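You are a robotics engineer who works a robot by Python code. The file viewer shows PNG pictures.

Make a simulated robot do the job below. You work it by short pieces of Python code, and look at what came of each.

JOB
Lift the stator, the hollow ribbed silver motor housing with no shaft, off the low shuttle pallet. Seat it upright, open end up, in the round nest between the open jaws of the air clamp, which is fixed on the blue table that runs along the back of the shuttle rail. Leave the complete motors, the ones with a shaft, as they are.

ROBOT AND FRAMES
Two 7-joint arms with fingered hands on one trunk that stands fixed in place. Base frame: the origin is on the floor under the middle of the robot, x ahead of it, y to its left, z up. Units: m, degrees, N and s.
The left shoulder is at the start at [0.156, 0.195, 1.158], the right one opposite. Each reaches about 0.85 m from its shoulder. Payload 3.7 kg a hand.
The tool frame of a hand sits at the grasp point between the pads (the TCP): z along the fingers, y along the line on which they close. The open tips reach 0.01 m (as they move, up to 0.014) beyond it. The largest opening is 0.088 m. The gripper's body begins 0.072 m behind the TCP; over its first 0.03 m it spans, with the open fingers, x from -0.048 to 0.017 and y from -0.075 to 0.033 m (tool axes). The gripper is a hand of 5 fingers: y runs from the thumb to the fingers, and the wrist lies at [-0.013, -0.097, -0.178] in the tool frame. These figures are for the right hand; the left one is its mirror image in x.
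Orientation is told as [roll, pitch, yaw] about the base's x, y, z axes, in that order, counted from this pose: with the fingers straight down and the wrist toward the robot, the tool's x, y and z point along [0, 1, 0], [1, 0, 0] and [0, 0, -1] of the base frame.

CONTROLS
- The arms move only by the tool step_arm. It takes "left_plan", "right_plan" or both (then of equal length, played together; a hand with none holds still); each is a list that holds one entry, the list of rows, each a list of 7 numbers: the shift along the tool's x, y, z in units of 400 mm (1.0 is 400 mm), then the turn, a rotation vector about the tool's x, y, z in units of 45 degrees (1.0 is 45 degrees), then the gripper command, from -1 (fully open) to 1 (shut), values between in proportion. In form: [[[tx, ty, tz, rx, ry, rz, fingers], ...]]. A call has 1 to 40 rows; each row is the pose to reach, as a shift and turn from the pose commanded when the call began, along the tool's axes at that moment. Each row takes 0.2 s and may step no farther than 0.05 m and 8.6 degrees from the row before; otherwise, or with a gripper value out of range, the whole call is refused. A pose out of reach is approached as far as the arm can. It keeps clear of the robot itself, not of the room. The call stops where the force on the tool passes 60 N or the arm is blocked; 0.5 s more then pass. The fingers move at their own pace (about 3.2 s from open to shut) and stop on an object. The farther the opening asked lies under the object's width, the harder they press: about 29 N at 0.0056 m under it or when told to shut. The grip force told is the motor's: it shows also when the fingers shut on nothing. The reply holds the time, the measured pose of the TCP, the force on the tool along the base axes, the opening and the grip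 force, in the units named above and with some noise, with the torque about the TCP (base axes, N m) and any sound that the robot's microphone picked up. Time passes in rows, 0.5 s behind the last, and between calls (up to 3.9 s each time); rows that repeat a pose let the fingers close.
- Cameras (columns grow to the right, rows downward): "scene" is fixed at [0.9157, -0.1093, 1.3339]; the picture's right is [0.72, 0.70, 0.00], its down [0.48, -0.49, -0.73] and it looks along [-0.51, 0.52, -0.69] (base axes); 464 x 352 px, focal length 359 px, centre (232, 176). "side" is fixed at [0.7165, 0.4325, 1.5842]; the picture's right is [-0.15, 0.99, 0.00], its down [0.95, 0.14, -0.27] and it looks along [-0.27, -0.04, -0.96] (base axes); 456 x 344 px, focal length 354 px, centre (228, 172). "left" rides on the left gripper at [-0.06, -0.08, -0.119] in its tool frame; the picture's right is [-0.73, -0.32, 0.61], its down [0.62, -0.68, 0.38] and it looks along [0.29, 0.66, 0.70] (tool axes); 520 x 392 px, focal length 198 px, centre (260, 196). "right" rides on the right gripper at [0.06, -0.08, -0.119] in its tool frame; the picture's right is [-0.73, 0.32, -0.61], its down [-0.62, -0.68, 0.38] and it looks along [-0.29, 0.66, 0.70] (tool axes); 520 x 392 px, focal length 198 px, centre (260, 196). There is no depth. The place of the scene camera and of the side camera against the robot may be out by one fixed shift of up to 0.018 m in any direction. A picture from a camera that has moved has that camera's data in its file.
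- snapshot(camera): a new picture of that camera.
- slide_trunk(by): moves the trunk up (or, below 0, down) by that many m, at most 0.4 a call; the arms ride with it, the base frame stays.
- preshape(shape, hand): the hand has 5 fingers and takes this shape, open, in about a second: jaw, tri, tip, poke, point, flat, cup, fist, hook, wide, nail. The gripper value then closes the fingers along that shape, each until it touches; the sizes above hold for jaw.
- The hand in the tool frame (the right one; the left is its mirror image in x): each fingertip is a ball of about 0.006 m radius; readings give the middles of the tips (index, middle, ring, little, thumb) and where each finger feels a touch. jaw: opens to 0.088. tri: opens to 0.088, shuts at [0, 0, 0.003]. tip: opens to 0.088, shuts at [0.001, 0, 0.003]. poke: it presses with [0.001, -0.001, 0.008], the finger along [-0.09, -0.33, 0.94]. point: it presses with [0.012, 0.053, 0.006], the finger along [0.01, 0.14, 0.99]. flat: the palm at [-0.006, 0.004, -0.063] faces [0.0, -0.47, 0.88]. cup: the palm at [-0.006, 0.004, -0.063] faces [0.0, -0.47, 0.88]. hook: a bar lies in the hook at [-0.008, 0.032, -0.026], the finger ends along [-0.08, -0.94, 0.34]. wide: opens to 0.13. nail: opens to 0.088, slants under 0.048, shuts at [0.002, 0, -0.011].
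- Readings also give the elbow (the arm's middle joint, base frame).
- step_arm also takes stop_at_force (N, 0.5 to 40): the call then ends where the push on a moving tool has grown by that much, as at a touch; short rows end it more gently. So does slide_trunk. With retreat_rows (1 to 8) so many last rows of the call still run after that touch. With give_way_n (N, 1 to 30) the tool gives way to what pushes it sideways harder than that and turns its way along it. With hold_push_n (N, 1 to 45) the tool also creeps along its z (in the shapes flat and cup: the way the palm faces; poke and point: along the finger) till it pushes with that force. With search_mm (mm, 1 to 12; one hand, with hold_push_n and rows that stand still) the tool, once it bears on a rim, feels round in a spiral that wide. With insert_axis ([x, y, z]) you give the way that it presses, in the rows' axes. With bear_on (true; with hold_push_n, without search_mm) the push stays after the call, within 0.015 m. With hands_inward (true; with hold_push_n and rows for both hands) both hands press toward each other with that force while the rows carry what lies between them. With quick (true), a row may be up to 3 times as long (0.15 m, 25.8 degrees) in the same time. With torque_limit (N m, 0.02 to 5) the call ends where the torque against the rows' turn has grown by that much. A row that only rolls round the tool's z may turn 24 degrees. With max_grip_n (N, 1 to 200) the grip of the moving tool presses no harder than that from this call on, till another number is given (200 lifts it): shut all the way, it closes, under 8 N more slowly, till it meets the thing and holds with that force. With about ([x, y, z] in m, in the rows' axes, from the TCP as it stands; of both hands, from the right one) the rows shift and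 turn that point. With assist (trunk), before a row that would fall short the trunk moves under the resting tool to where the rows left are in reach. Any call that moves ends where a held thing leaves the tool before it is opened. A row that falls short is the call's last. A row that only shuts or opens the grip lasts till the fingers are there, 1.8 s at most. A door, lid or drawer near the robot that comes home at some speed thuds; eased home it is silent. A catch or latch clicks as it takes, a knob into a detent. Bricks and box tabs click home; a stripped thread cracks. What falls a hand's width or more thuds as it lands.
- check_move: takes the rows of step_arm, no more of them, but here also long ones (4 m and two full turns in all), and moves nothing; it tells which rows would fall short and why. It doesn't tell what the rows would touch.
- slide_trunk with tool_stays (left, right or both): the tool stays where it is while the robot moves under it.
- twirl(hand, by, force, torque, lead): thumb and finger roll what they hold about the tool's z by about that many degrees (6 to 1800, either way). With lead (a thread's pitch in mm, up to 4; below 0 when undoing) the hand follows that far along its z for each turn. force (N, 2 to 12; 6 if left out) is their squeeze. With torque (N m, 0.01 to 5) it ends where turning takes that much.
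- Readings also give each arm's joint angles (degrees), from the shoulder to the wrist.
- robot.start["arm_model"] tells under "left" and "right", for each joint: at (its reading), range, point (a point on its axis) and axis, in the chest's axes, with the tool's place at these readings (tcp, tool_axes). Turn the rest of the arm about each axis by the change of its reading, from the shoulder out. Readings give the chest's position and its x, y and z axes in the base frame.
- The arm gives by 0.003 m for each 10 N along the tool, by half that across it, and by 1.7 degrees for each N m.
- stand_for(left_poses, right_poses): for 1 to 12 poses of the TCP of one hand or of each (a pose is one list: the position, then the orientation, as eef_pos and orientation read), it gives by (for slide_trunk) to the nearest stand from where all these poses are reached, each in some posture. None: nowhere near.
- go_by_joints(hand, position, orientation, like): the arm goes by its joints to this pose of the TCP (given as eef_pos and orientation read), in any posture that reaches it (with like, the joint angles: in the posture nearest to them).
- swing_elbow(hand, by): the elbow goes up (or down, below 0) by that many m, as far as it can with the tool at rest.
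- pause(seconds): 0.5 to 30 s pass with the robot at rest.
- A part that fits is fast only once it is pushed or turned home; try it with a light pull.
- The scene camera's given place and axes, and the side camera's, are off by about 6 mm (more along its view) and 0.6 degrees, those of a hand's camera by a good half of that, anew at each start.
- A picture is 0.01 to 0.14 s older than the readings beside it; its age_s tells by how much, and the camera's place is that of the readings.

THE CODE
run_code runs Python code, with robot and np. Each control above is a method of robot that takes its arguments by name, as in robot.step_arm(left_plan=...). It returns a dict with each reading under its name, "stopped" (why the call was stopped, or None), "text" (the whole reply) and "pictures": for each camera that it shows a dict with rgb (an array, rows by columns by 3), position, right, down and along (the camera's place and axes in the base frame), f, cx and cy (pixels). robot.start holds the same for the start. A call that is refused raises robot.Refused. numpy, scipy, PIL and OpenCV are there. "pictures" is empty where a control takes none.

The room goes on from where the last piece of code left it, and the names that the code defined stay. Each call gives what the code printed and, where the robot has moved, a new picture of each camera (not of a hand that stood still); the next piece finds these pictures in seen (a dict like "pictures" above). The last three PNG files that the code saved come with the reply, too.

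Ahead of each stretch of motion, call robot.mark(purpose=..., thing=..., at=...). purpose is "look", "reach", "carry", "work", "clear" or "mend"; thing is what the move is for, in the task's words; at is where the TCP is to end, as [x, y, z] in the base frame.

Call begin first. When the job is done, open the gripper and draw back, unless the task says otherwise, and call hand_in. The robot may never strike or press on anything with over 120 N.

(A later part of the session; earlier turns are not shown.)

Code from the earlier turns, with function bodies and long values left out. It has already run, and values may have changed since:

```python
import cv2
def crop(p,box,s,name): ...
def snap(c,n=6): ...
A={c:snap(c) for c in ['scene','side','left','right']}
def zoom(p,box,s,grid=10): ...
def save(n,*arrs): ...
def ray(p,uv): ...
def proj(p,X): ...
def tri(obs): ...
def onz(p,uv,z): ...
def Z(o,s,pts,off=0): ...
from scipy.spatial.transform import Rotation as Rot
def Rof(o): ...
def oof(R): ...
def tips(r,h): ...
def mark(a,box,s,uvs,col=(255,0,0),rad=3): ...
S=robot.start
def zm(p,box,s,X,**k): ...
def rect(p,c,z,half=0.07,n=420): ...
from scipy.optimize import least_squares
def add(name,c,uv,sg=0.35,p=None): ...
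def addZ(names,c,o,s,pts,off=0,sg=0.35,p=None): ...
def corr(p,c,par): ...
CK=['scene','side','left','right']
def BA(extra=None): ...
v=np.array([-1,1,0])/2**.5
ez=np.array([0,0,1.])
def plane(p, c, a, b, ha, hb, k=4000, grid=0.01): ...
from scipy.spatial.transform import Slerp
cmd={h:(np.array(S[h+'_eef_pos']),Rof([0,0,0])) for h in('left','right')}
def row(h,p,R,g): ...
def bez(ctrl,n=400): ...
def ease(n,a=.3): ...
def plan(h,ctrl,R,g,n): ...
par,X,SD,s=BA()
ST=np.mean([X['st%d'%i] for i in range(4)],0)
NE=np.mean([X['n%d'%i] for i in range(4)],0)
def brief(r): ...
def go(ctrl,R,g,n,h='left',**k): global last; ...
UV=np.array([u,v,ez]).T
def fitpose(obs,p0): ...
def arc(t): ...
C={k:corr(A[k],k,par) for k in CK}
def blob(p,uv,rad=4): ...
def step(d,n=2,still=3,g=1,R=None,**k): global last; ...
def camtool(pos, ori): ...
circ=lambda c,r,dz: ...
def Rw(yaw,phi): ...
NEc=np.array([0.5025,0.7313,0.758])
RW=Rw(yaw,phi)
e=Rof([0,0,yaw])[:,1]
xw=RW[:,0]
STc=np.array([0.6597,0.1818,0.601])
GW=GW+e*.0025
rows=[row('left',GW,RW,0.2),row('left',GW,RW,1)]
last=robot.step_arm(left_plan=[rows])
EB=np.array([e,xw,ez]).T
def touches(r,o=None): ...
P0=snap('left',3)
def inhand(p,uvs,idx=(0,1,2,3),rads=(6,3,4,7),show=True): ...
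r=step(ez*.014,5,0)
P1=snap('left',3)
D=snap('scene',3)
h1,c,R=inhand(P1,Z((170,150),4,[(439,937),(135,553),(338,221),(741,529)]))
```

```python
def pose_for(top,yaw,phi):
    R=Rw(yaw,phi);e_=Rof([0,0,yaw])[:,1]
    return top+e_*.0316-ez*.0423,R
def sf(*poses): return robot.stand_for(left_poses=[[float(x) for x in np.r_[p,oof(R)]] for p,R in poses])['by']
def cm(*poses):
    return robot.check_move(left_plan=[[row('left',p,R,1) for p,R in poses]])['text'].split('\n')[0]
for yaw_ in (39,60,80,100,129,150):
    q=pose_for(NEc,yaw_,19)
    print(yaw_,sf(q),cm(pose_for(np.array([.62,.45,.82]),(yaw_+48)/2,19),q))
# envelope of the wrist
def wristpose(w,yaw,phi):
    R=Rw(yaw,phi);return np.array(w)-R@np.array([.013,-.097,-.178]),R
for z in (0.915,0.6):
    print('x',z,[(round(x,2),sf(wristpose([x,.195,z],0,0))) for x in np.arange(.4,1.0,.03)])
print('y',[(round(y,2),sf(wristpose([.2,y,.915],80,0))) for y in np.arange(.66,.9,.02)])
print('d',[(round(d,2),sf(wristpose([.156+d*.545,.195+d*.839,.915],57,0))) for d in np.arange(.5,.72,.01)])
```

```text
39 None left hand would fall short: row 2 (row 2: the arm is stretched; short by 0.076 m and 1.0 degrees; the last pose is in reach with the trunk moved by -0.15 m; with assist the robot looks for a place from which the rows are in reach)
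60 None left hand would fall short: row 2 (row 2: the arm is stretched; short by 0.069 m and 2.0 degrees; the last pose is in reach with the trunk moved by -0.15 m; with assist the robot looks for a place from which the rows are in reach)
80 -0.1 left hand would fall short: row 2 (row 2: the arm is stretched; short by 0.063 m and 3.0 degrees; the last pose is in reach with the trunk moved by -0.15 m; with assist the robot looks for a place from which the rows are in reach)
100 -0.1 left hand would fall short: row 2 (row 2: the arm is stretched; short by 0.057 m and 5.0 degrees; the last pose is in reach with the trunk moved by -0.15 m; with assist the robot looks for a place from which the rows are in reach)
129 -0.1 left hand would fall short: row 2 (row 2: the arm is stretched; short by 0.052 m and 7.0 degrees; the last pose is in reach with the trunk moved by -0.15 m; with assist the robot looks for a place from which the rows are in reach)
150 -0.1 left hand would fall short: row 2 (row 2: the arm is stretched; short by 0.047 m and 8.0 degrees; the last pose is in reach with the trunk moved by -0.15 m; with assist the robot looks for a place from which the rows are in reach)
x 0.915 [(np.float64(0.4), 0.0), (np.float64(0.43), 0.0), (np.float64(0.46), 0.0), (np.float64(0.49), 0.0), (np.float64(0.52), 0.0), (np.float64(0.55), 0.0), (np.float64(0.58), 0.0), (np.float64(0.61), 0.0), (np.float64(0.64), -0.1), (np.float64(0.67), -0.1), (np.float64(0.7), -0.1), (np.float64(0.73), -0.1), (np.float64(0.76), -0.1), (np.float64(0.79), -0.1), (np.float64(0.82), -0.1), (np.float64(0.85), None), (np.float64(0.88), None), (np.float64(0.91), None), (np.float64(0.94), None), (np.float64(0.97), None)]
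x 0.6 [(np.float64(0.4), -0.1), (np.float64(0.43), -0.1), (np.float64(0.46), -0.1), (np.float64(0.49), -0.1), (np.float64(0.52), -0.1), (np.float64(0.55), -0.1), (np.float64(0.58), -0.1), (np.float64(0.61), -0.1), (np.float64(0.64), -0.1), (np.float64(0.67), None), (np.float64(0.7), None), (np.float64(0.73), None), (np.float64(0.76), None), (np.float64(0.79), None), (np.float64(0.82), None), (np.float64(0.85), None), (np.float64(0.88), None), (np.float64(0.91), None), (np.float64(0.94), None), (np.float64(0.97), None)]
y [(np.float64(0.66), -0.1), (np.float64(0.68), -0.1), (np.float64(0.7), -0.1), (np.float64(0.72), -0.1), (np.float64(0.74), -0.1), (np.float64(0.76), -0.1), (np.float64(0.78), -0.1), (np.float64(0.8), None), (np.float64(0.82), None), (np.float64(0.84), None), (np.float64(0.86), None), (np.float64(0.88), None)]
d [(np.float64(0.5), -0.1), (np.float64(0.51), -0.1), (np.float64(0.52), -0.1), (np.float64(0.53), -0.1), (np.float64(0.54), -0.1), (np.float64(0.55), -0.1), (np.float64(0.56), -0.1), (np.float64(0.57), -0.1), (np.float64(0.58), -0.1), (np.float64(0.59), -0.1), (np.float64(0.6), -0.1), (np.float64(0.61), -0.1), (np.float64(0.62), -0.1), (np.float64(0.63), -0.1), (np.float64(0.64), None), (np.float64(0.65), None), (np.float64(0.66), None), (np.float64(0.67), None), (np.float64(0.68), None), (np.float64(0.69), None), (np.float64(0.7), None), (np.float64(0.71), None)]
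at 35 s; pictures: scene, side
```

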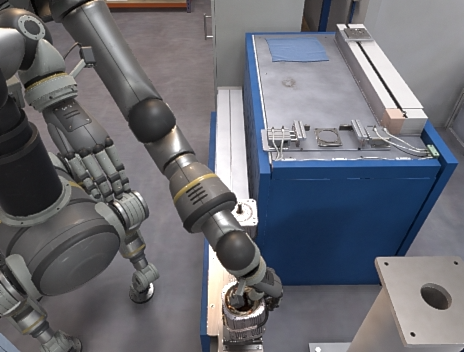

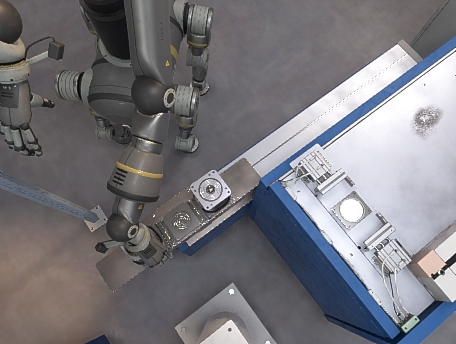

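```python
pts=[]
for t in np.linspace(0,1,12): pts.append(np.array([0.496,0.041,0.956])*(1-t)+t*np.array([0.36,-0.30,0.78]))
pts=np.array(pts);post=np.array([[0.563,-0.194,z] for z in np.arange(0,1.3,.1)])
a=zm(C['right'],(0,0,520,392),2,pts);mark(a,(0,0,520,392),2,proj(C['right'],post),(0,255,0))
b=zm(C['side'],(0,0,456,344),2,pts);mark(b,(0,0,456,344),2,proj(C['side'],post),(0,255,0))
save('a.png',a,b)
for tgt,ori in (([0.36,-0.30,0.78],[0,0,0]),([0.38,-0.36,0.85],[0,0,0]),([0.40,-0.10,0.76],[0,0,30]),([0.36,-0.22,0.74],[0,0,30])):
    print(tgt,robot.check_move(right_plan=[[row('right',[0.42,-0.06,0.82],Rof(np.array(ori)/2),-1),row('right',tgt,Rof(ori),-1)]])['text'].split('\n')[0])
# robot's own hips
for nm,a_,b_ in (('left hip',(125,210),(183,100)),('left knee',(130,245),(185,122)),('base front',(70,262),(121,108))):
    print(nm,tri([(C['scene'],np.array(a_)),(C['side'],np.array(b_))]))
print(onz(C['side'],(68,85),0.4))
```

```text
[0.36, -0.3, 0.78] right hand would fall short: row 2 (row 2: joint 4 at its end (1 is at the shoulder); short by 0.24 m and 0.0 degrees; another posture of the arm reaches the last pose; with assist the robot looks for a place from which the rows are in reach)
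[0.38, -0.36, 0.85] right hand would fall short: row 2 (row 2: joint 4 at its end (1 is at the shoulder); short by 0.294 m and 0.0 degrees; the last pose is in reach with the trunk moved by 0.05 m; with assist the robot looks for a place from which the rows are in reach)
[0.4, -0.1, 0.76] right hand would fall short: row 2 (row 2: joint 4, 5 at its end (1 is at the shoulder); short by 0.075 m and 16.0 degrees; another posture of the arm reaches the last pose; with assist the robot looks for a place from which the rows are in reach)
[0.36, -0.22, 0.74] right hand would fall short: row 2 (row 2: joint 4, 5 at its end (1 is at the shoulder); short by 0.189 m and 15.0 degrees; another posture of the arm reaches the last pose; with assist the robot looks for a place from which the rows are in reach)
left hip (array([0.162 , 0.1891, 0.4798]), [array([1.1, 0.5]), array([-0.4, -1. ])])
left knee (array([0.1646, 0.1737, 0.3112]), [array([2.8, 1.1]), array([-1.1, -2.4])])
base front (array([ 0.2195, -0.0186,  0.4808]), [array([2.9, 1.1]), array([-1.2, -2.1])])
[ 0.1277 -0.2636  0.4   ]
at 35 s; pictures: scene, side, a.png
```

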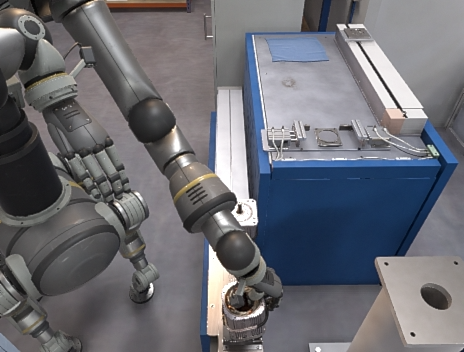

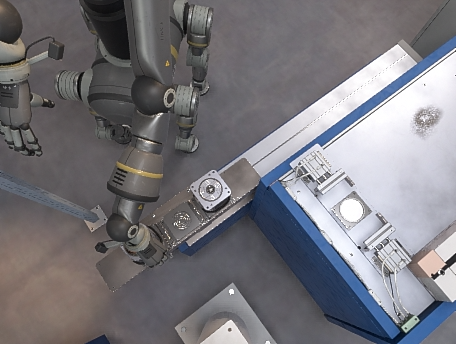

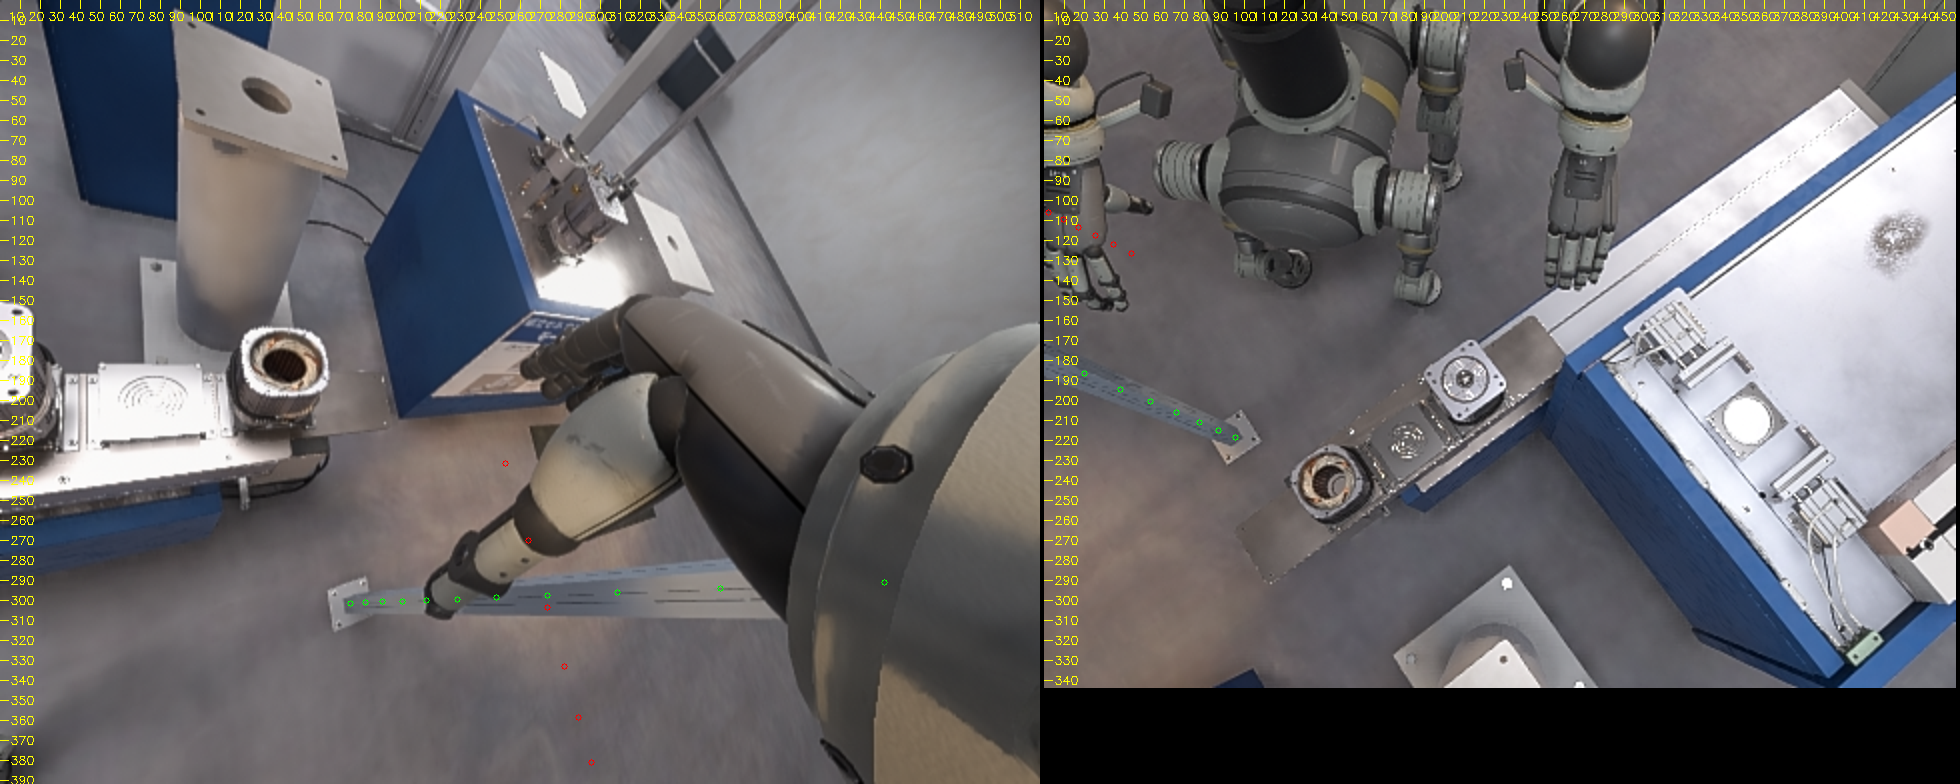

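```python
robot.mark(purpose='clear',thing='right elbow away from the post, to bow the trunk toward the air clamp',at=[0.496,0.041,0.956])
last=robot.swing_elbow(hand='right',by=-0.25);print(last['text'])
P2=snap('left',3)
h2,c,R=inhand(P2,h1)
save('a.png',zoom(P2,(170,150,400,392),4))
```

```text
clock: 36.4
left_eef_pos: [0.6843, 0.2065, 0.57]
left_orientation: [0.2, 14.4, 48.3]
left_wrist_force: [0.2, -0.1, -15.4]
left_moment: [0.42, -0.29, 0.01]
left_opening: 0.0167
left_gripper_force: 29.0
left_shape: jaw
left_fingertips: [[-0.0045, 0.0172, 0.0046], [0.008, 0.0155, 0.0031], [0.0234, 0.0186, 0.0007], [0.0357, 0.0121, -0.0101], [-0.0022, -0.0136, 0.0022]]
left_touch: [[-0.005, 0.015, 0.0019], [0.008, 0.0139, 0.0023], [0.022, 0.014, -0.0005], -, [-0.0035, -0.0095, 0.0009]]
left_joint angles: [54.8, 5.7, -22.7, 39.6, -4.5, -60.4, 67.9]
left_elbow: [0.3645, 0.2172, 0.8978]
right_eef_pos: [0.4967, 0.042, 0.9569]
right_orientation: [0.0, 0.0, 0.0]
right_wrist_force: [0.2, 0.2, -0.7]
right_moment: [0.01, 0.02, 0.0]
right_opening: 0.0874
right_gripper_force: 0.0
right_shape: jaw
right_fingertips: [[0.005, 0.049, 0.0021], [-0.0088, 0.0496, 0.0025], [-0.0227, 0.0499, -0.0004], [-0.0357, 0.048, -0.0154], [-0.0002, -0.0496, 0.0007]]
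right_joint angles: [90.3, 16.3, -77.0, 129.0, -140.7, 115.0, -86.2]
right_elbow: [0.4624, -0.2612, 1.0481]
right hand out of reach, approached as far as the arm can: row 1
trunk travel left (down, up): [-0.18, 0.236]
chest position: [0.1388, 0.0005, 1.1645]
chest axes: [[0.9326, -0.0001, -0.361], [0.0, 1.0, -0.0004], [0.361, 0.0003, 0.9326]]
top [0.664  0.1766 0.6113] rotvec uvz [ 0.9473 -3.9971 10.8981] res [ 1.1  0.4 -0.5 -0.7  0.4 -0.3 -1.   0.4]
  tool [0.6848 0.2044 0.5717] [ 0.3422 14.1416 48.3096]  top in tool [-0.0028 -0.0432 -0.0299] axis in tool [-0.0135 -0.3106 -0.9505]  TCP in stator [ 0.0318 -0.0021 -0.0419]
at 36 s; pictures: scene, side, a.png
```

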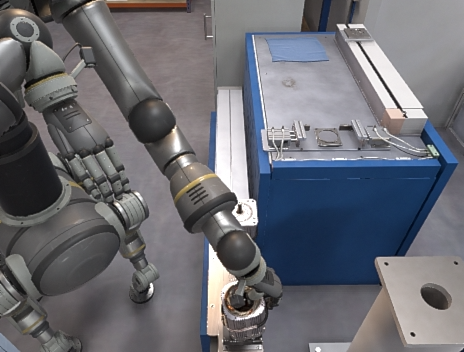

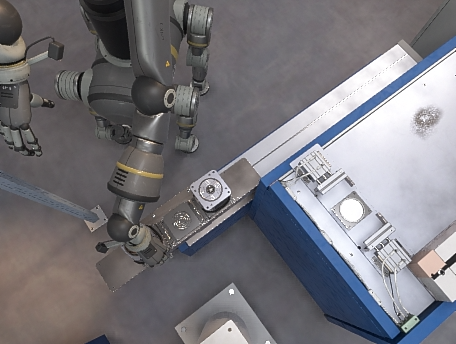

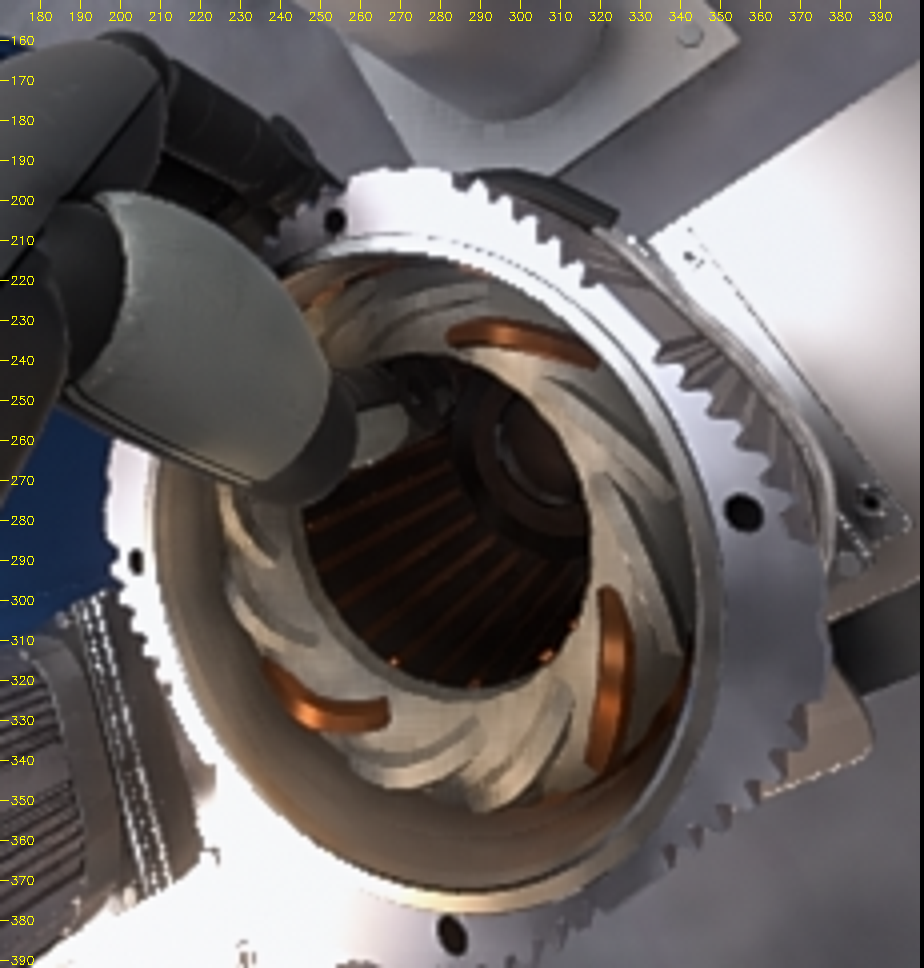

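```python
AM=S['arm_model']
def FK(h,q,chp,cha):
    m_=AM[h];Rm=np.eye(3);t=np.zeros(3);P_=[]
    for i in range(7):
        p=np.array(m_['point'][i]);ax=np.array(m_['axis'][i]);P_.append(Rm@p+t)
        Ri=Rot.from_rotvec(ax/np.linalg.norm(ax)*(q[i]-m_['at'][i]),degrees=True).as_matrix()
        t=t+Rm@(p-Ri@p);Rm=Rm@Ri
    Cc=np.array(cha).T
    return np.array(chp)+Cc@(Rm@np.array(m_['tcp'])+t),Cc@Rm@np.array(m_['tool_axes']).T,np.array(chp)+np.array(P_)@Cc.T
chp,cha=last['chest position'],last['chest axes']
q0=np.array(last['right_joint angles']);print(FK('right',q0,chp,cha)[0])
def IK(h,p,R,elb,qi,chp,cha):
    rg=np.array(AM[h]['range'])
    def res(q):
        a,b,P_=FK(h,q,chp,cha);return np.r_[(a-p)*100,Rot.from_matrix(R.T@b).as_rotvec()*20,(P_[3]-elb)]
    return least_squares(res,np.clip(qi,rg[:,0]+.1,rg[:,1]-.1),bounds=(rg[:,0],rg[:,1])).x
pR=np.array([0.45,-0.05,0.71]);oR=[0,0,25]
q1=IK('right',pR,Rof(oR),np.array([0.18,-0.36,0.87]),q0,chp,cha);print(q0,q1)
for t in np.linspace(0,1,7):
    a,b,P_=FK('right',q0+(q1-q0)*t,chp,cha)
    print(round(t,2),'tcp',a,'ori',np.round(oof(b)),'elbow',P_[3],'wrist',P_[5],'cam',a+b@[.06,-.08,-.119])
print(FK('left',last['left_joint angles'],chp,cha)[2])
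```

```text
[0.4964 0.0418 0.956 ]
[  90.3   16.3  -77.   129.  -140.7  115.   -86.2] [  74.0795   41.5886 -101.6133  122.4731 -164.       64.0489 -106.2285]
0.0 tcp [0.4964 0.0418 0.956 ] ori [0. 0. 0.] elbow [ 0.466  -0.2598  1.047 ] wrist [0.4    0.0288 1.134 ] cam [0.4165 0.1015 1.0753]
0.17 tcp [0.504  0.0352 0.9158] ori [0. 1. 3.] elbow [ 0.4545 -0.2833  1.0329] wrist [0.4117 0.0158 1.0954] cam [0.4231 0.0897 1.0368]
0.33 tcp [0.507  0.0247 0.8747] ori [1. 2. 7.] elbow [ 0.4409 -0.3065  1.0203] wrist [ 0.4188 -0.0008  1.0556] cam [0.4246 0.0738 0.9971]
0.5 tcp [0.5044 0.0107 0.8333] ori [ 1.  3. 11.] elbow [ 0.4251 -0.3293  1.0096] wrist [ 0.4209 -0.0208  1.0155] cam [0.4205 0.0539 0.9568]
0.67 tcp [ 0.4955 -0.0066  0.7923] ori [ 1.  4. 16.] elbow [ 0.4076 -0.3514  1.001 ] wrist [ 0.4176 -0.0441  0.9758] cam [0.4103 0.0302 0.917 ]
0.83 tcp [ 0.4796 -0.0268  0.7525] ori [ 1.  5. 21.] elbow [ 0.3884 -0.3729  0.9946] wrist [ 0.4087 -0.0703  0.9375] cam [0.3939 0.0028 0.8787]
1.0 tcp [ 0.4562 -0.0495  0.7149] ori [ 1.  6. 26.] elbow [ 0.368  -0.3934  0.9907] wrist [ 0.394  -0.0992  0.9015] cam [ 0.371  -0.0279  0.8431]
[[0.1575 0.1255 1.1572]
 [0.1575 0.1955 1.1572]
 [0.2125 0.2054 1.0745]
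 [0.3646 0.217  0.8959]
 [0.4481 0.2112 0.8363]
 [0.642  0.1762 0.7667]
 [0.6559 0.1922 0.7159]]
at 36 s; pictures: none, as the robot has not moved
```

```python
q1=np.array([66,40,-95,118,-148,62,-100.])
for t in np.linspace(0,1,5):
    a,b,P_=FK('right',q0+(q1-q0)*t,chp,cha)
    print(round(t,2),'tcp',a,'ori',np.round(oof(b)),'elbow',P_[3],'wrist',P_[5],'cam',a+b@[.06,-.08,-.119],'fing',a+b@[-.02,.06,0])
def clear_post(q):
    a,b,P_=FK('right',q,chp,cha)
    pts=[(P_[3]*(1-s_)+P_[5]*s_,.055) for s_ in np.linspace(0,1,8)]+[(a+b@np.array(k),.01) for k in([-.048,.062,0],[.02,.062,0],[-.048,-.057,0],[-.048,.033,-.08])]
    return min(np.hypot(p[0]-.563,p[1]+.194)-.03-r_ for p,r_ in pts)
cl=[clear_post(q0+(q1-q0)*t) for t in np.linspace(0,1,9)];print(np.round(cl,3))
```

```text
0.0 tcp [0.4964 0.0418 0.956 ] ori [0. 0. 0.] elbow [ 0.466  -0.2598  1.047 ] wrist [0.4    0.0288 1.134 ] cam [0.4165 0.1015 1.0753] fing [0.5565 0.0219 0.9559]
0.25 tcp [0.4937 0.0353 0.8852] ori [3. 7. 4.] elbow [ 0.4441 -0.2929  1.0167] wrist [0.4205 0.0097 1.0726] cam [0.4256 0.0854 1.0155] fing [0.5543 0.0192 0.877 ]
0.5 tcp [0.4779 0.0211 0.8141] ori [ 6. 13.  8.] elbow [ 0.4165 -0.3251  0.9916] wrist [ 0.4276 -0.0171  1.0069] cam [0.4222 0.0613 0.9536] fing [0.538  0.009  0.7986]
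0.75 tcp [ 0.4479 -0.0007  0.7462] ori [10. 18. 12.] elbow [ 0.3843 -0.3561  0.9728] wrist [ 0.4198 -0.0513  0.9407] cam [0.4052 0.0294 0.8927] fing [ 0.5065 -0.0087  0.724 ]
1.0 tcp [ 0.4033 -0.0294  0.6852] ori [15. 23. 16.] elbow [ 0.3489 -0.3855  0.9612] wrist [ 0.3965 -0.0922  0.8779] cam [ 0.3738 -0.0098  0.8365] fing [ 0.4598 -0.0333  0.657 ]
[0.024 0.035 0.041 0.05  0.057 0.066 0.074 0.084 0.096]
at 36 s; pictures: none, as the robot has not moved
```

```python
qt=q0+(q1-q0)*0.88;a,b,P_=FK('right',qt,chp,cha)
robot.mark(purpose='clear',thing='right elbow away from the post, to bow the trunk toward the air clamp',at=[float(x) for x in a])
last=robot.go_by_joints(hand='right',position=[float(x) for x in a],orientation=[float(x) for x in oof(b)],like=[float(x) for x in qt]);print(last['text'])
P2=snap('left',3)
h2,c,R=inhand(P2,Z((170,150),4,[(452,934),(136,561),(335,220),(742,511)]))
save('a.png',zoom(P2,(170,150,400,392),4))
```

```text
clock: 38.8
left_eef_pos: [0.6841, 0.2052, 0.57]
left_orientation: [0.2, 14.4, 48.3]
left_wrist_force: [0.1, 0.4, -15.8]
left_moment: [0.39, -0.3, 0.03]
left_opening: 0.0169
left_gripper_force: 28.7
left_shape: jaw
left_fingertips: [[-0.0045, 0.0172, 0.0046], [0.0096, 0.0166, 0.0027], [0.0234, 0.0186, 0.0007], [0.0357, 0.0121, -0.0101], [-0.0001, -0.0133, 0.0021]]
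left_touch: [[-0.0043, 0.0153, 0.0021], [0.0096, 0.0143, 0.0012], [0.0223, 0.0154, -0.0007], -, [0.0001, -0.0088, 0.0009]]
left_joint angles: [54.8, 5.6, -22.7, 39.3, -4.5, -60.1, 67.9]
left_elbow: [0.3644, 0.2158, 0.8964]
right_eef_pos: [0.4269, -0.0143, 0.7136]
right_orientation: [12.5, 20.8, 13.8]
right_wrist_force: [-0.3, 0.7, -0.1]
right_moment: [0.0, 0.01, 0.01]
right_opening: 0.0874
right_gripper_force: 0.0
right_shape: jaw
right_fingertips: [[0.005, 0.049, 0.0021], [-0.0088, 0.0496, 0.0025], [-0.0227, 0.0499, -0.0004], [-0.0357, 0.048, -0.0154], [-0.0002, -0.0496, 0.0007]]
right_joint angles: [68.3, 37.0, -92.2, 119.4, -147.3, 68.9, -98.7]
right_elbow: [0.3638, -0.3711, 0.9649]
trunk travel left (down, up): [-0.18, 0.236]
chest position: [0.1387, 0.0005, 1.1648]
chest axes: [[0.9329, -0.0001, -0.3602], [0.0, 1.0, -0.0004], [0.3602, 0.0004, 0.9329]]
top [0.6624 0.1764 0.6099] rotvec uvz [ 1.0495 -7.7006  9.7153] res [-2.  -0.7  1.   1.3 -0.6  0.4  1.6 -0.6]
  tool [0.6846 0.2042 0.5712] [ 0.2953 14.1783 48.2917]  top in tool [-0.0017 -0.0439 -0.0289] axis in tool [-0.0172 -0.372  -0.9281]  TCP in stator [ 0.0299 -0.0025 -0.0432]
at 39 s; pictures: scene, right, side, a.png
```

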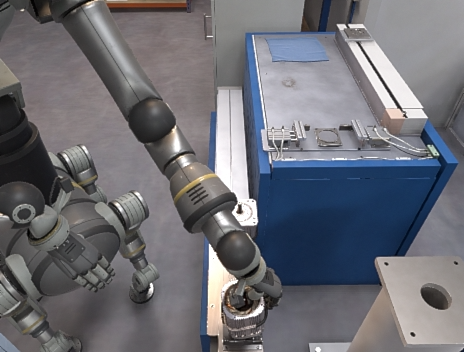

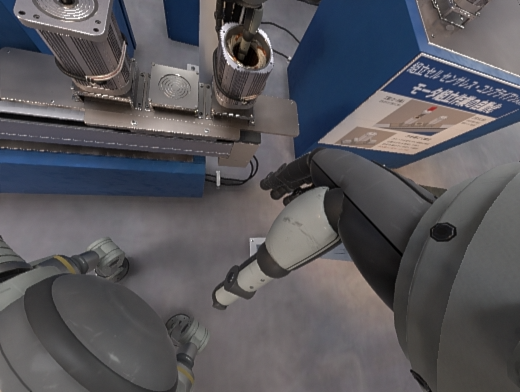

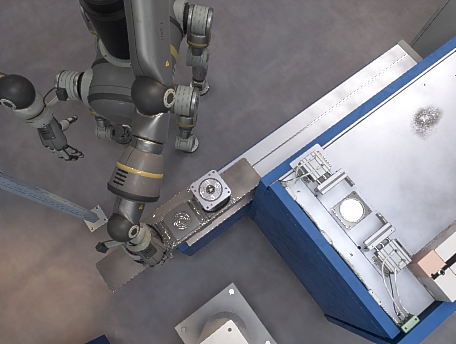

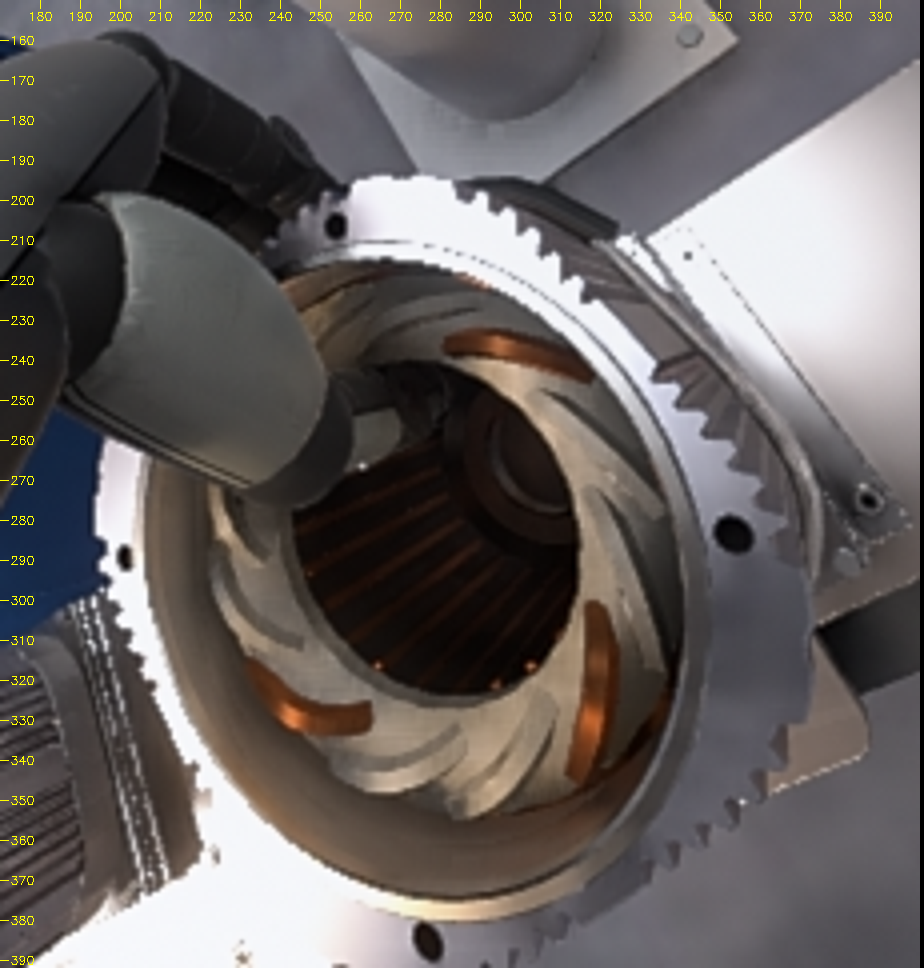

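```python
def findholes(p,guess):
    g=p['rgb'].astype(np.float32).mean(2);out=[]
    for uv,s_ in zip(guess,(2.8,1.8,2.2,3.3)):
        d=cv2.GaussianBlur(g,(0,0),s_*1.7)-cv2.GaussianBlur(g,(0,0),s_*.8)
        x0,y0=int(uv[0]),int(uv[1]);k=int(s_*4);sub=d[y0-k:min(y0+k+1,392),x0-k:x0+k+1]
        j,i=np.unravel_index(sub.argmax(),sub.shape);uv=np.array([x0-k+i+.5,y0-k+j+.5])
        pp={'rgb':np.pad(p['rgb'],((0,20),(0,0),(0,0)),mode='edge')}
        out.append(blob(pp,uv,int(s_*2+.9)))
    return out
h2=findholes(P2,Z((170,150),4,[(428,941),(125,557),(336,227),(734,534)]));print(h2)
h2,c,R=inhand(P2,h2)
DR=snap('right',4)
robot.mark(purpose='carry',thing='stator',at=[float(x) for x in cmd['left'][0]])
last=robot.slide_trunk(by=-0.15,tool_stays='left');print(last['text'])
P3=snap('left',3);h3,c,R=inhand(P3,findholes(P3,h2))
save('a.png',zoom(P3,(170,150,400,392),4),zoom(DR,(140,0,300,150),5))
```

```text
[array([277.1665, 385.5287]), array([201.2554, 289.5339]), array([253.8875, 206.598 ]), array([353.4487, 283.6873])]
top [0.6625 0.1771 0.6107] rotvec uvz [ 1.5667 -5.0006  9.3402] res [-0.1 -0.   0.   0.1  0.  -0.1  0.  -0. ]
  tool [0.6846 0.2042 0.5712] [ 0.2953 14.1783 48.2917]  top in tool [-0.0013 -0.0436 -0.0298] axis in tool [-0.0246 -0.3277 -0.9444]  TCP in stator [ 0.0313 -0.003  -0.0424]
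clock: 41.6
left_eef_pos: [0.686, 0.2065, 0.5695]
left_orientation: [0.2, 14.5, 48.3]
left_wrist_force: [0.0, 0.0, -16.8]
left_moment: [0.34, -0.36, -0.02]
left_opening: 0.0169
left_gripper_force: 28.7
left_shape: jaw
left_fingertips: [[-0.0045, 0.0172, 0.0046], [0.0096, 0.0166, 0.0027], [0.0234, 0.0186, 0.0007], [0.0357, 0.0121, -0.0101], [0.0, -0.0129, 0.0007]]
left_touch: [[-0.0045, 0.0151, 0.001], [0.0096, 0.0137, 0.0013], [0.0215, 0.0142, -0.0008], -, [-0.0006, -0.0095, -0.0001]]
left_joint angles: [60.7, 16.3, -17.7, 104.9, -1.6, -101.6, 64.4]
left_elbow: [0.3624, 0.2812, 0.6878]
right_eef_pos: [0.4273, -0.0147, 0.5644]
right_orientation: [12.9, 20.8, 13.8]
right_wrist_force: [0.1, 0.0, -0.6]
right_moment: [0.04, -0.04, 0.03]
right_opening: 0.0874
right_gripper_force: 0.1
right_shape: jaw
right_fingertips: [[0.005, 0.049, 0.0021], [-0.0088, 0.0496, 0.0025], [-0.0227, 0.0499, -0.0004], [-0.0357, 0.048, -0.0154], [-0.0002, -0.0496, 0.0007]]
right_joint angles: [81.3, 39.0, -92.0, 134.7, -164.0, 81.0, -92.6]
right_elbow: [0.4162, -0.3808, 0.7617]
trunk travel left (down, up): [-0.03, 0.386]
chest position: [0.2573, -0.0001, 1.0129]
chest axes: [[0.6539, -0.0002, -0.7566], [0.0, 1.0, -0.0003], [0.7566, 0.0002, 0.6539]]
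top [0.6634 0.1777 0.6099] rotvec uvz [ 1.5064 -5.0261  8.4293] res [ 0.   0.  -0.   0.   0.  -0.1 -0.1  0. ]
  tool [0.686  0.2042 0.5703] [ 0.3102 14.1826 48.223 ]  top in tool [-0.0006 -0.0435 -0.0299] axis in tool [-0.0227 -0.3284 -0.9443]  TCP in stator [ 0.0311 -0.0032 -0.0425]
at 42 s; pictures: scene, right, side, a.png
```

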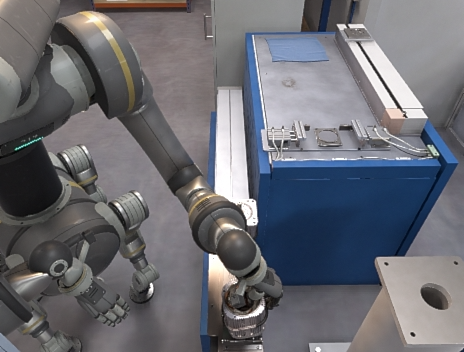

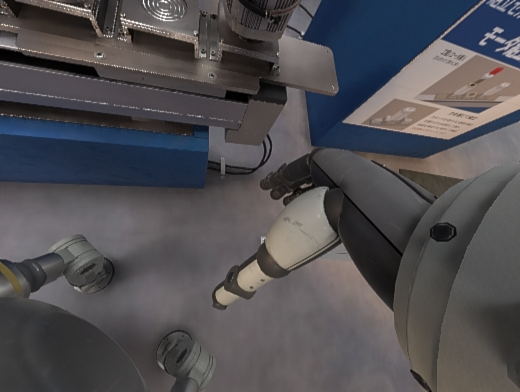

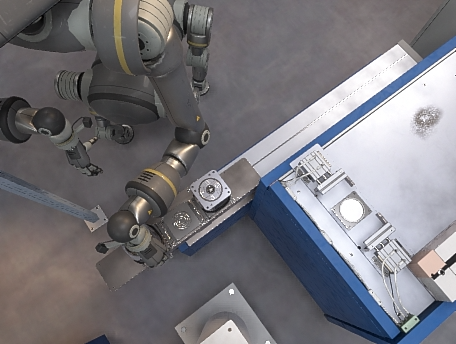

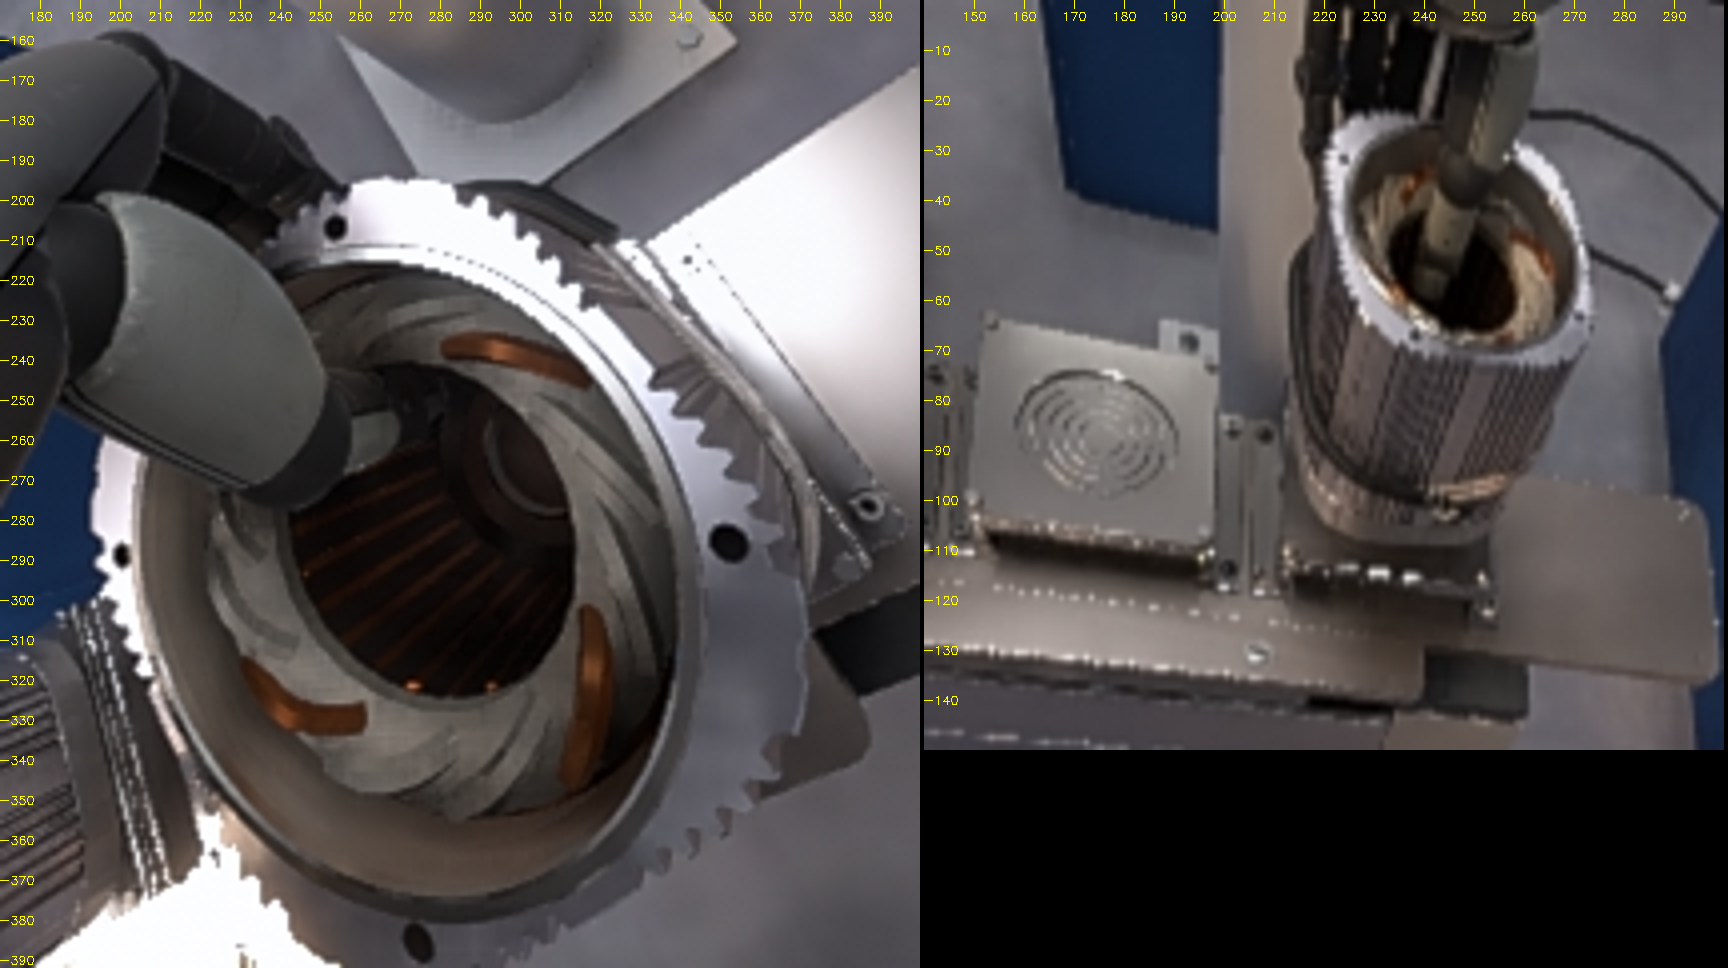

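```python
def toolpose(p):
    Bn=np.array([p['right'],p['down'],p['along']]).T;B0=np.array([A['left'][k] for k in('right','down','along')]).T
    Rt=Rot.from_matrix(Bn@np.linalg.inv(B0)@Rof(S['left_orientation'])).as_matrix()
    return p['position']-Rt@Rof(S['left_orientation']).T@(A['left']['position']-np.array(S['left_eef_pos'])),Rt
pt,Rt=toolpose(P3);Rin=Rt.T@R;cin=Rt.T@(c-pt)
RP=UV@Rin.T;print(oof(RP))
topH=NE+ez*(.107+.022)
PH=topH-RP@cin;print(PH)
p0=cmd['left'][0]
ctrl=[p0+ez*.17,np.array([.68,.30,.81]),PH-v*.2+ez*.05,PH-v*.02+ez*.05,PH]
rows,Ps=plan('left',ctrl,RP,1,34)
print(robot.check_move(left_plan=[rows])['text'].split('\n')[0])
chp,cha=last['chest position'],last['chest axes'];q=np.array(last['left_joint angles'])
Rs=Slerp([0,1],Rot.from_matrix([cmd['left'][1],RP]))(np.clip(ease(34),0,1)).as_matrix()
for i in range(0,34,2):
    el=FK('left',q,chp,cha)[2][3]-ez*.05
    q=IK('left',Ps[i],Rs[i],el,q,chp,cha)
    print(i,'tcp',np.round(Ps[i],3),'bottom',np.round(Ps[i]+Rs[i]@(cin-Rin[:,2]*.107),3),'low elbow',np.round(FK('left',q,chp,cha)[2][3],3),np.round(q[[3,5]]))
print(np.linalg.norm(np.diff(Ps,axis=0),axis=1).max())
```

```text
[-1.3731 19.1709 39.3042]
[0.5268 0.751  0.7371]
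every row is in reach
0 tcp [0.685 0.206 0.573] bottom [0.667 0.188 0.506] low elbow [0.36  0.267 0.684] [ 105. -101.]
2 tcp [0.685 0.206 0.585] bottom [0.667 0.188 0.518] low elbow [0.36  0.255 0.682] [ 107. -103.]
4 tcp [0.685 0.208 0.608] bottom [0.667 0.19  0.541] low elbow [0.366 0.244 0.681] [ 109. -107.]
6 tcp [0.685 0.215 0.642] bottom [0.666 0.197 0.575] low elbow [0.379 0.235 0.684] [ 113. -112.]
8 tcp [0.683 0.234 0.684] bottom [0.664 0.216 0.617] low elbow [0.4   0.175 0.69 ] [ 116. -115.]
10 tcp [0.68  0.274 0.724] bottom [0.66  0.256 0.658] low elbow [0.44  0.131 0.717] [ 118. -115.]
12 tcp [0.674 0.326 0.751] bottom [0.654 0.308 0.685] low elbow [0.477 0.134 0.743] [ 118. -115.]
14 tcp [0.666 0.382 0.767] bottom [0.645 0.364 0.701] low elbow [0.506 0.161 0.763] [ 115. -115.]
16 tcp [0.655 0.44  0.777] bottom [0.634 0.421 0.711] low elbow [0.523 0.201 0.779] [ 111. -115.]
18 tcp [0.642 0.497 0.781] bottom [0.621 0.478 0.716] low elbow [0.526 0.249 0.789] [ 105. -115.]
20 tcp [0.626 0.554 0.783] bottom [0.604 0.535 0.717] low elbow [0.52  0.298 0.8  ] [  97. -114.]
22 tcp [0.607 0.61  0.781] bottom [0.584 0.59  0.716] low elbow [0.507 0.343 0.814] [  89. -112.]
24 tcp [0.585 0.662 0.776] bottom [0.561 0.642 0.711] low elbow [0.488 0.385 0.83 ] [  79. -108.]
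26 tcp [0.563 0.702 0.769] bottom [0.539 0.683 0.704] low elbow [0.467 0.416 0.842] [  70. -105.]
28 tcp [0.545 0.73  0.759] bottom [0.521 0.71  0.694] low elbow [0.446 0.438 0.851] [  63. -102.]
30 tcp [0.532 0.745 0.747] bottom [0.508 0.726 0.683] low elbow [0.429 0.451 0.852] [ 58. -99.]
32 tcp [0.527 0.751 0.738] bottom [0.503 0.731 0.674] low elbow [0.415 0.457 0.849] [ 56. -98.]
0.029527296314205347
at 42 s; pictures: scene, side
```

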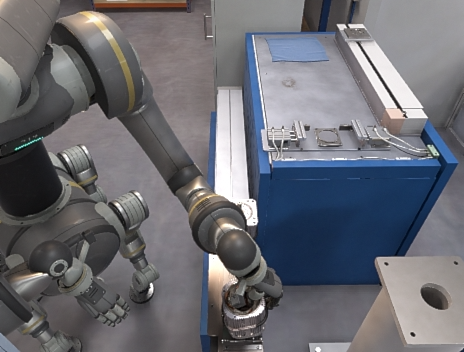

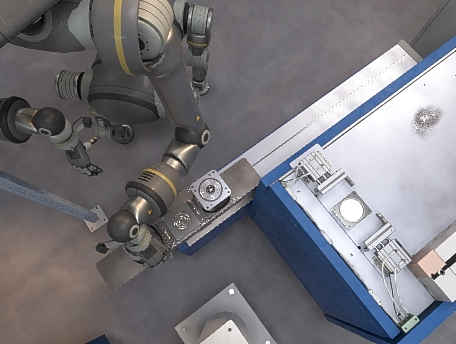

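```python
robot.mark(purpose='carry',thing='stator',at=[float(x) for x in PH])
r=go(ctrl,RP,1,34)
F={c_:snap(c_,5) for c_ in CK}
h4,c,R=inhand(F['left'],findholes(F['left'],h3))
save('a.png',zoom(F['left'],(150,100,480,392),4))
save('b.png',zoom(F['scene'],(285,60,385,165),8),zoom(F['side'],(310,160,420,265),8))
save('c.png',zoom(F['right'],(130,0,340,100),6))
```

```text
stopped None
clock: 49.4
left_eef_pos: [0.5274, 0.7502, 0.7362]
left_orientation: [-1.0, 19.7, 39.4]
left_wrist_force: [0.0, -0.2, -16.2]
left_moment: [0.34, -0.38, 0.02]
left_opening: 0.0172
left_gripper_force: 29.2
left_shape: jaw
left_fingertips: [[-0.0016, 0.0171, 0.0046], [0.0096, 0.0171, 0.0025], [0.0234, 0.0186, 0.0007], [0.0357, 0.0121, -0.0101], [0.0003, -0.0115, 0.0007]]
left_touch: [[-0.0028, 0.015, 0.0018], [0.0067, 0.0155, 0.0039], [0.021, 0.0145, -0.0006], -, [0.0005, -0.009, -0.0009]]
left_joint angles: [38.5, 73.8, 30.3, 55.7, 67.3, -78.9, -1.6]
left_elbow: [0.2825, 0.5209, 0.9158]
right_elbow: [0.4145, -0.3787, 0.7622]
left joints allow a turn about the tool's z of: [30.0, -90.0]
trunk travel left (down, up): [-0.03, 0.386]
chest position: [0.2582, 0.0013, 1.0129]
chest axes: [[0.6554, -0.0011, -0.7553], [0.0, 1.0, -0.0014], [0.7553, 0.0009, 0.6554]]
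top [0.5042 0.728  0.7795] rotvec uvz [0.6718 0.257  2.3632] res [-0.1 -0.   0.1  0.1  0.  -0.1  0.1 -0. ]
  tool [0.5269 0.7486 0.7369] [-0.8862 19.6473 39.2971]  top in tool [-0.002  -0.0432 -0.0297] axis in tool [-0.0257 -0.3308 -0.9434]  TCP in stator [ 0.0307 -0.0032 -0.0424]
at 49 s; pictures: scene, left, side, a.png, b.png, c.png
```

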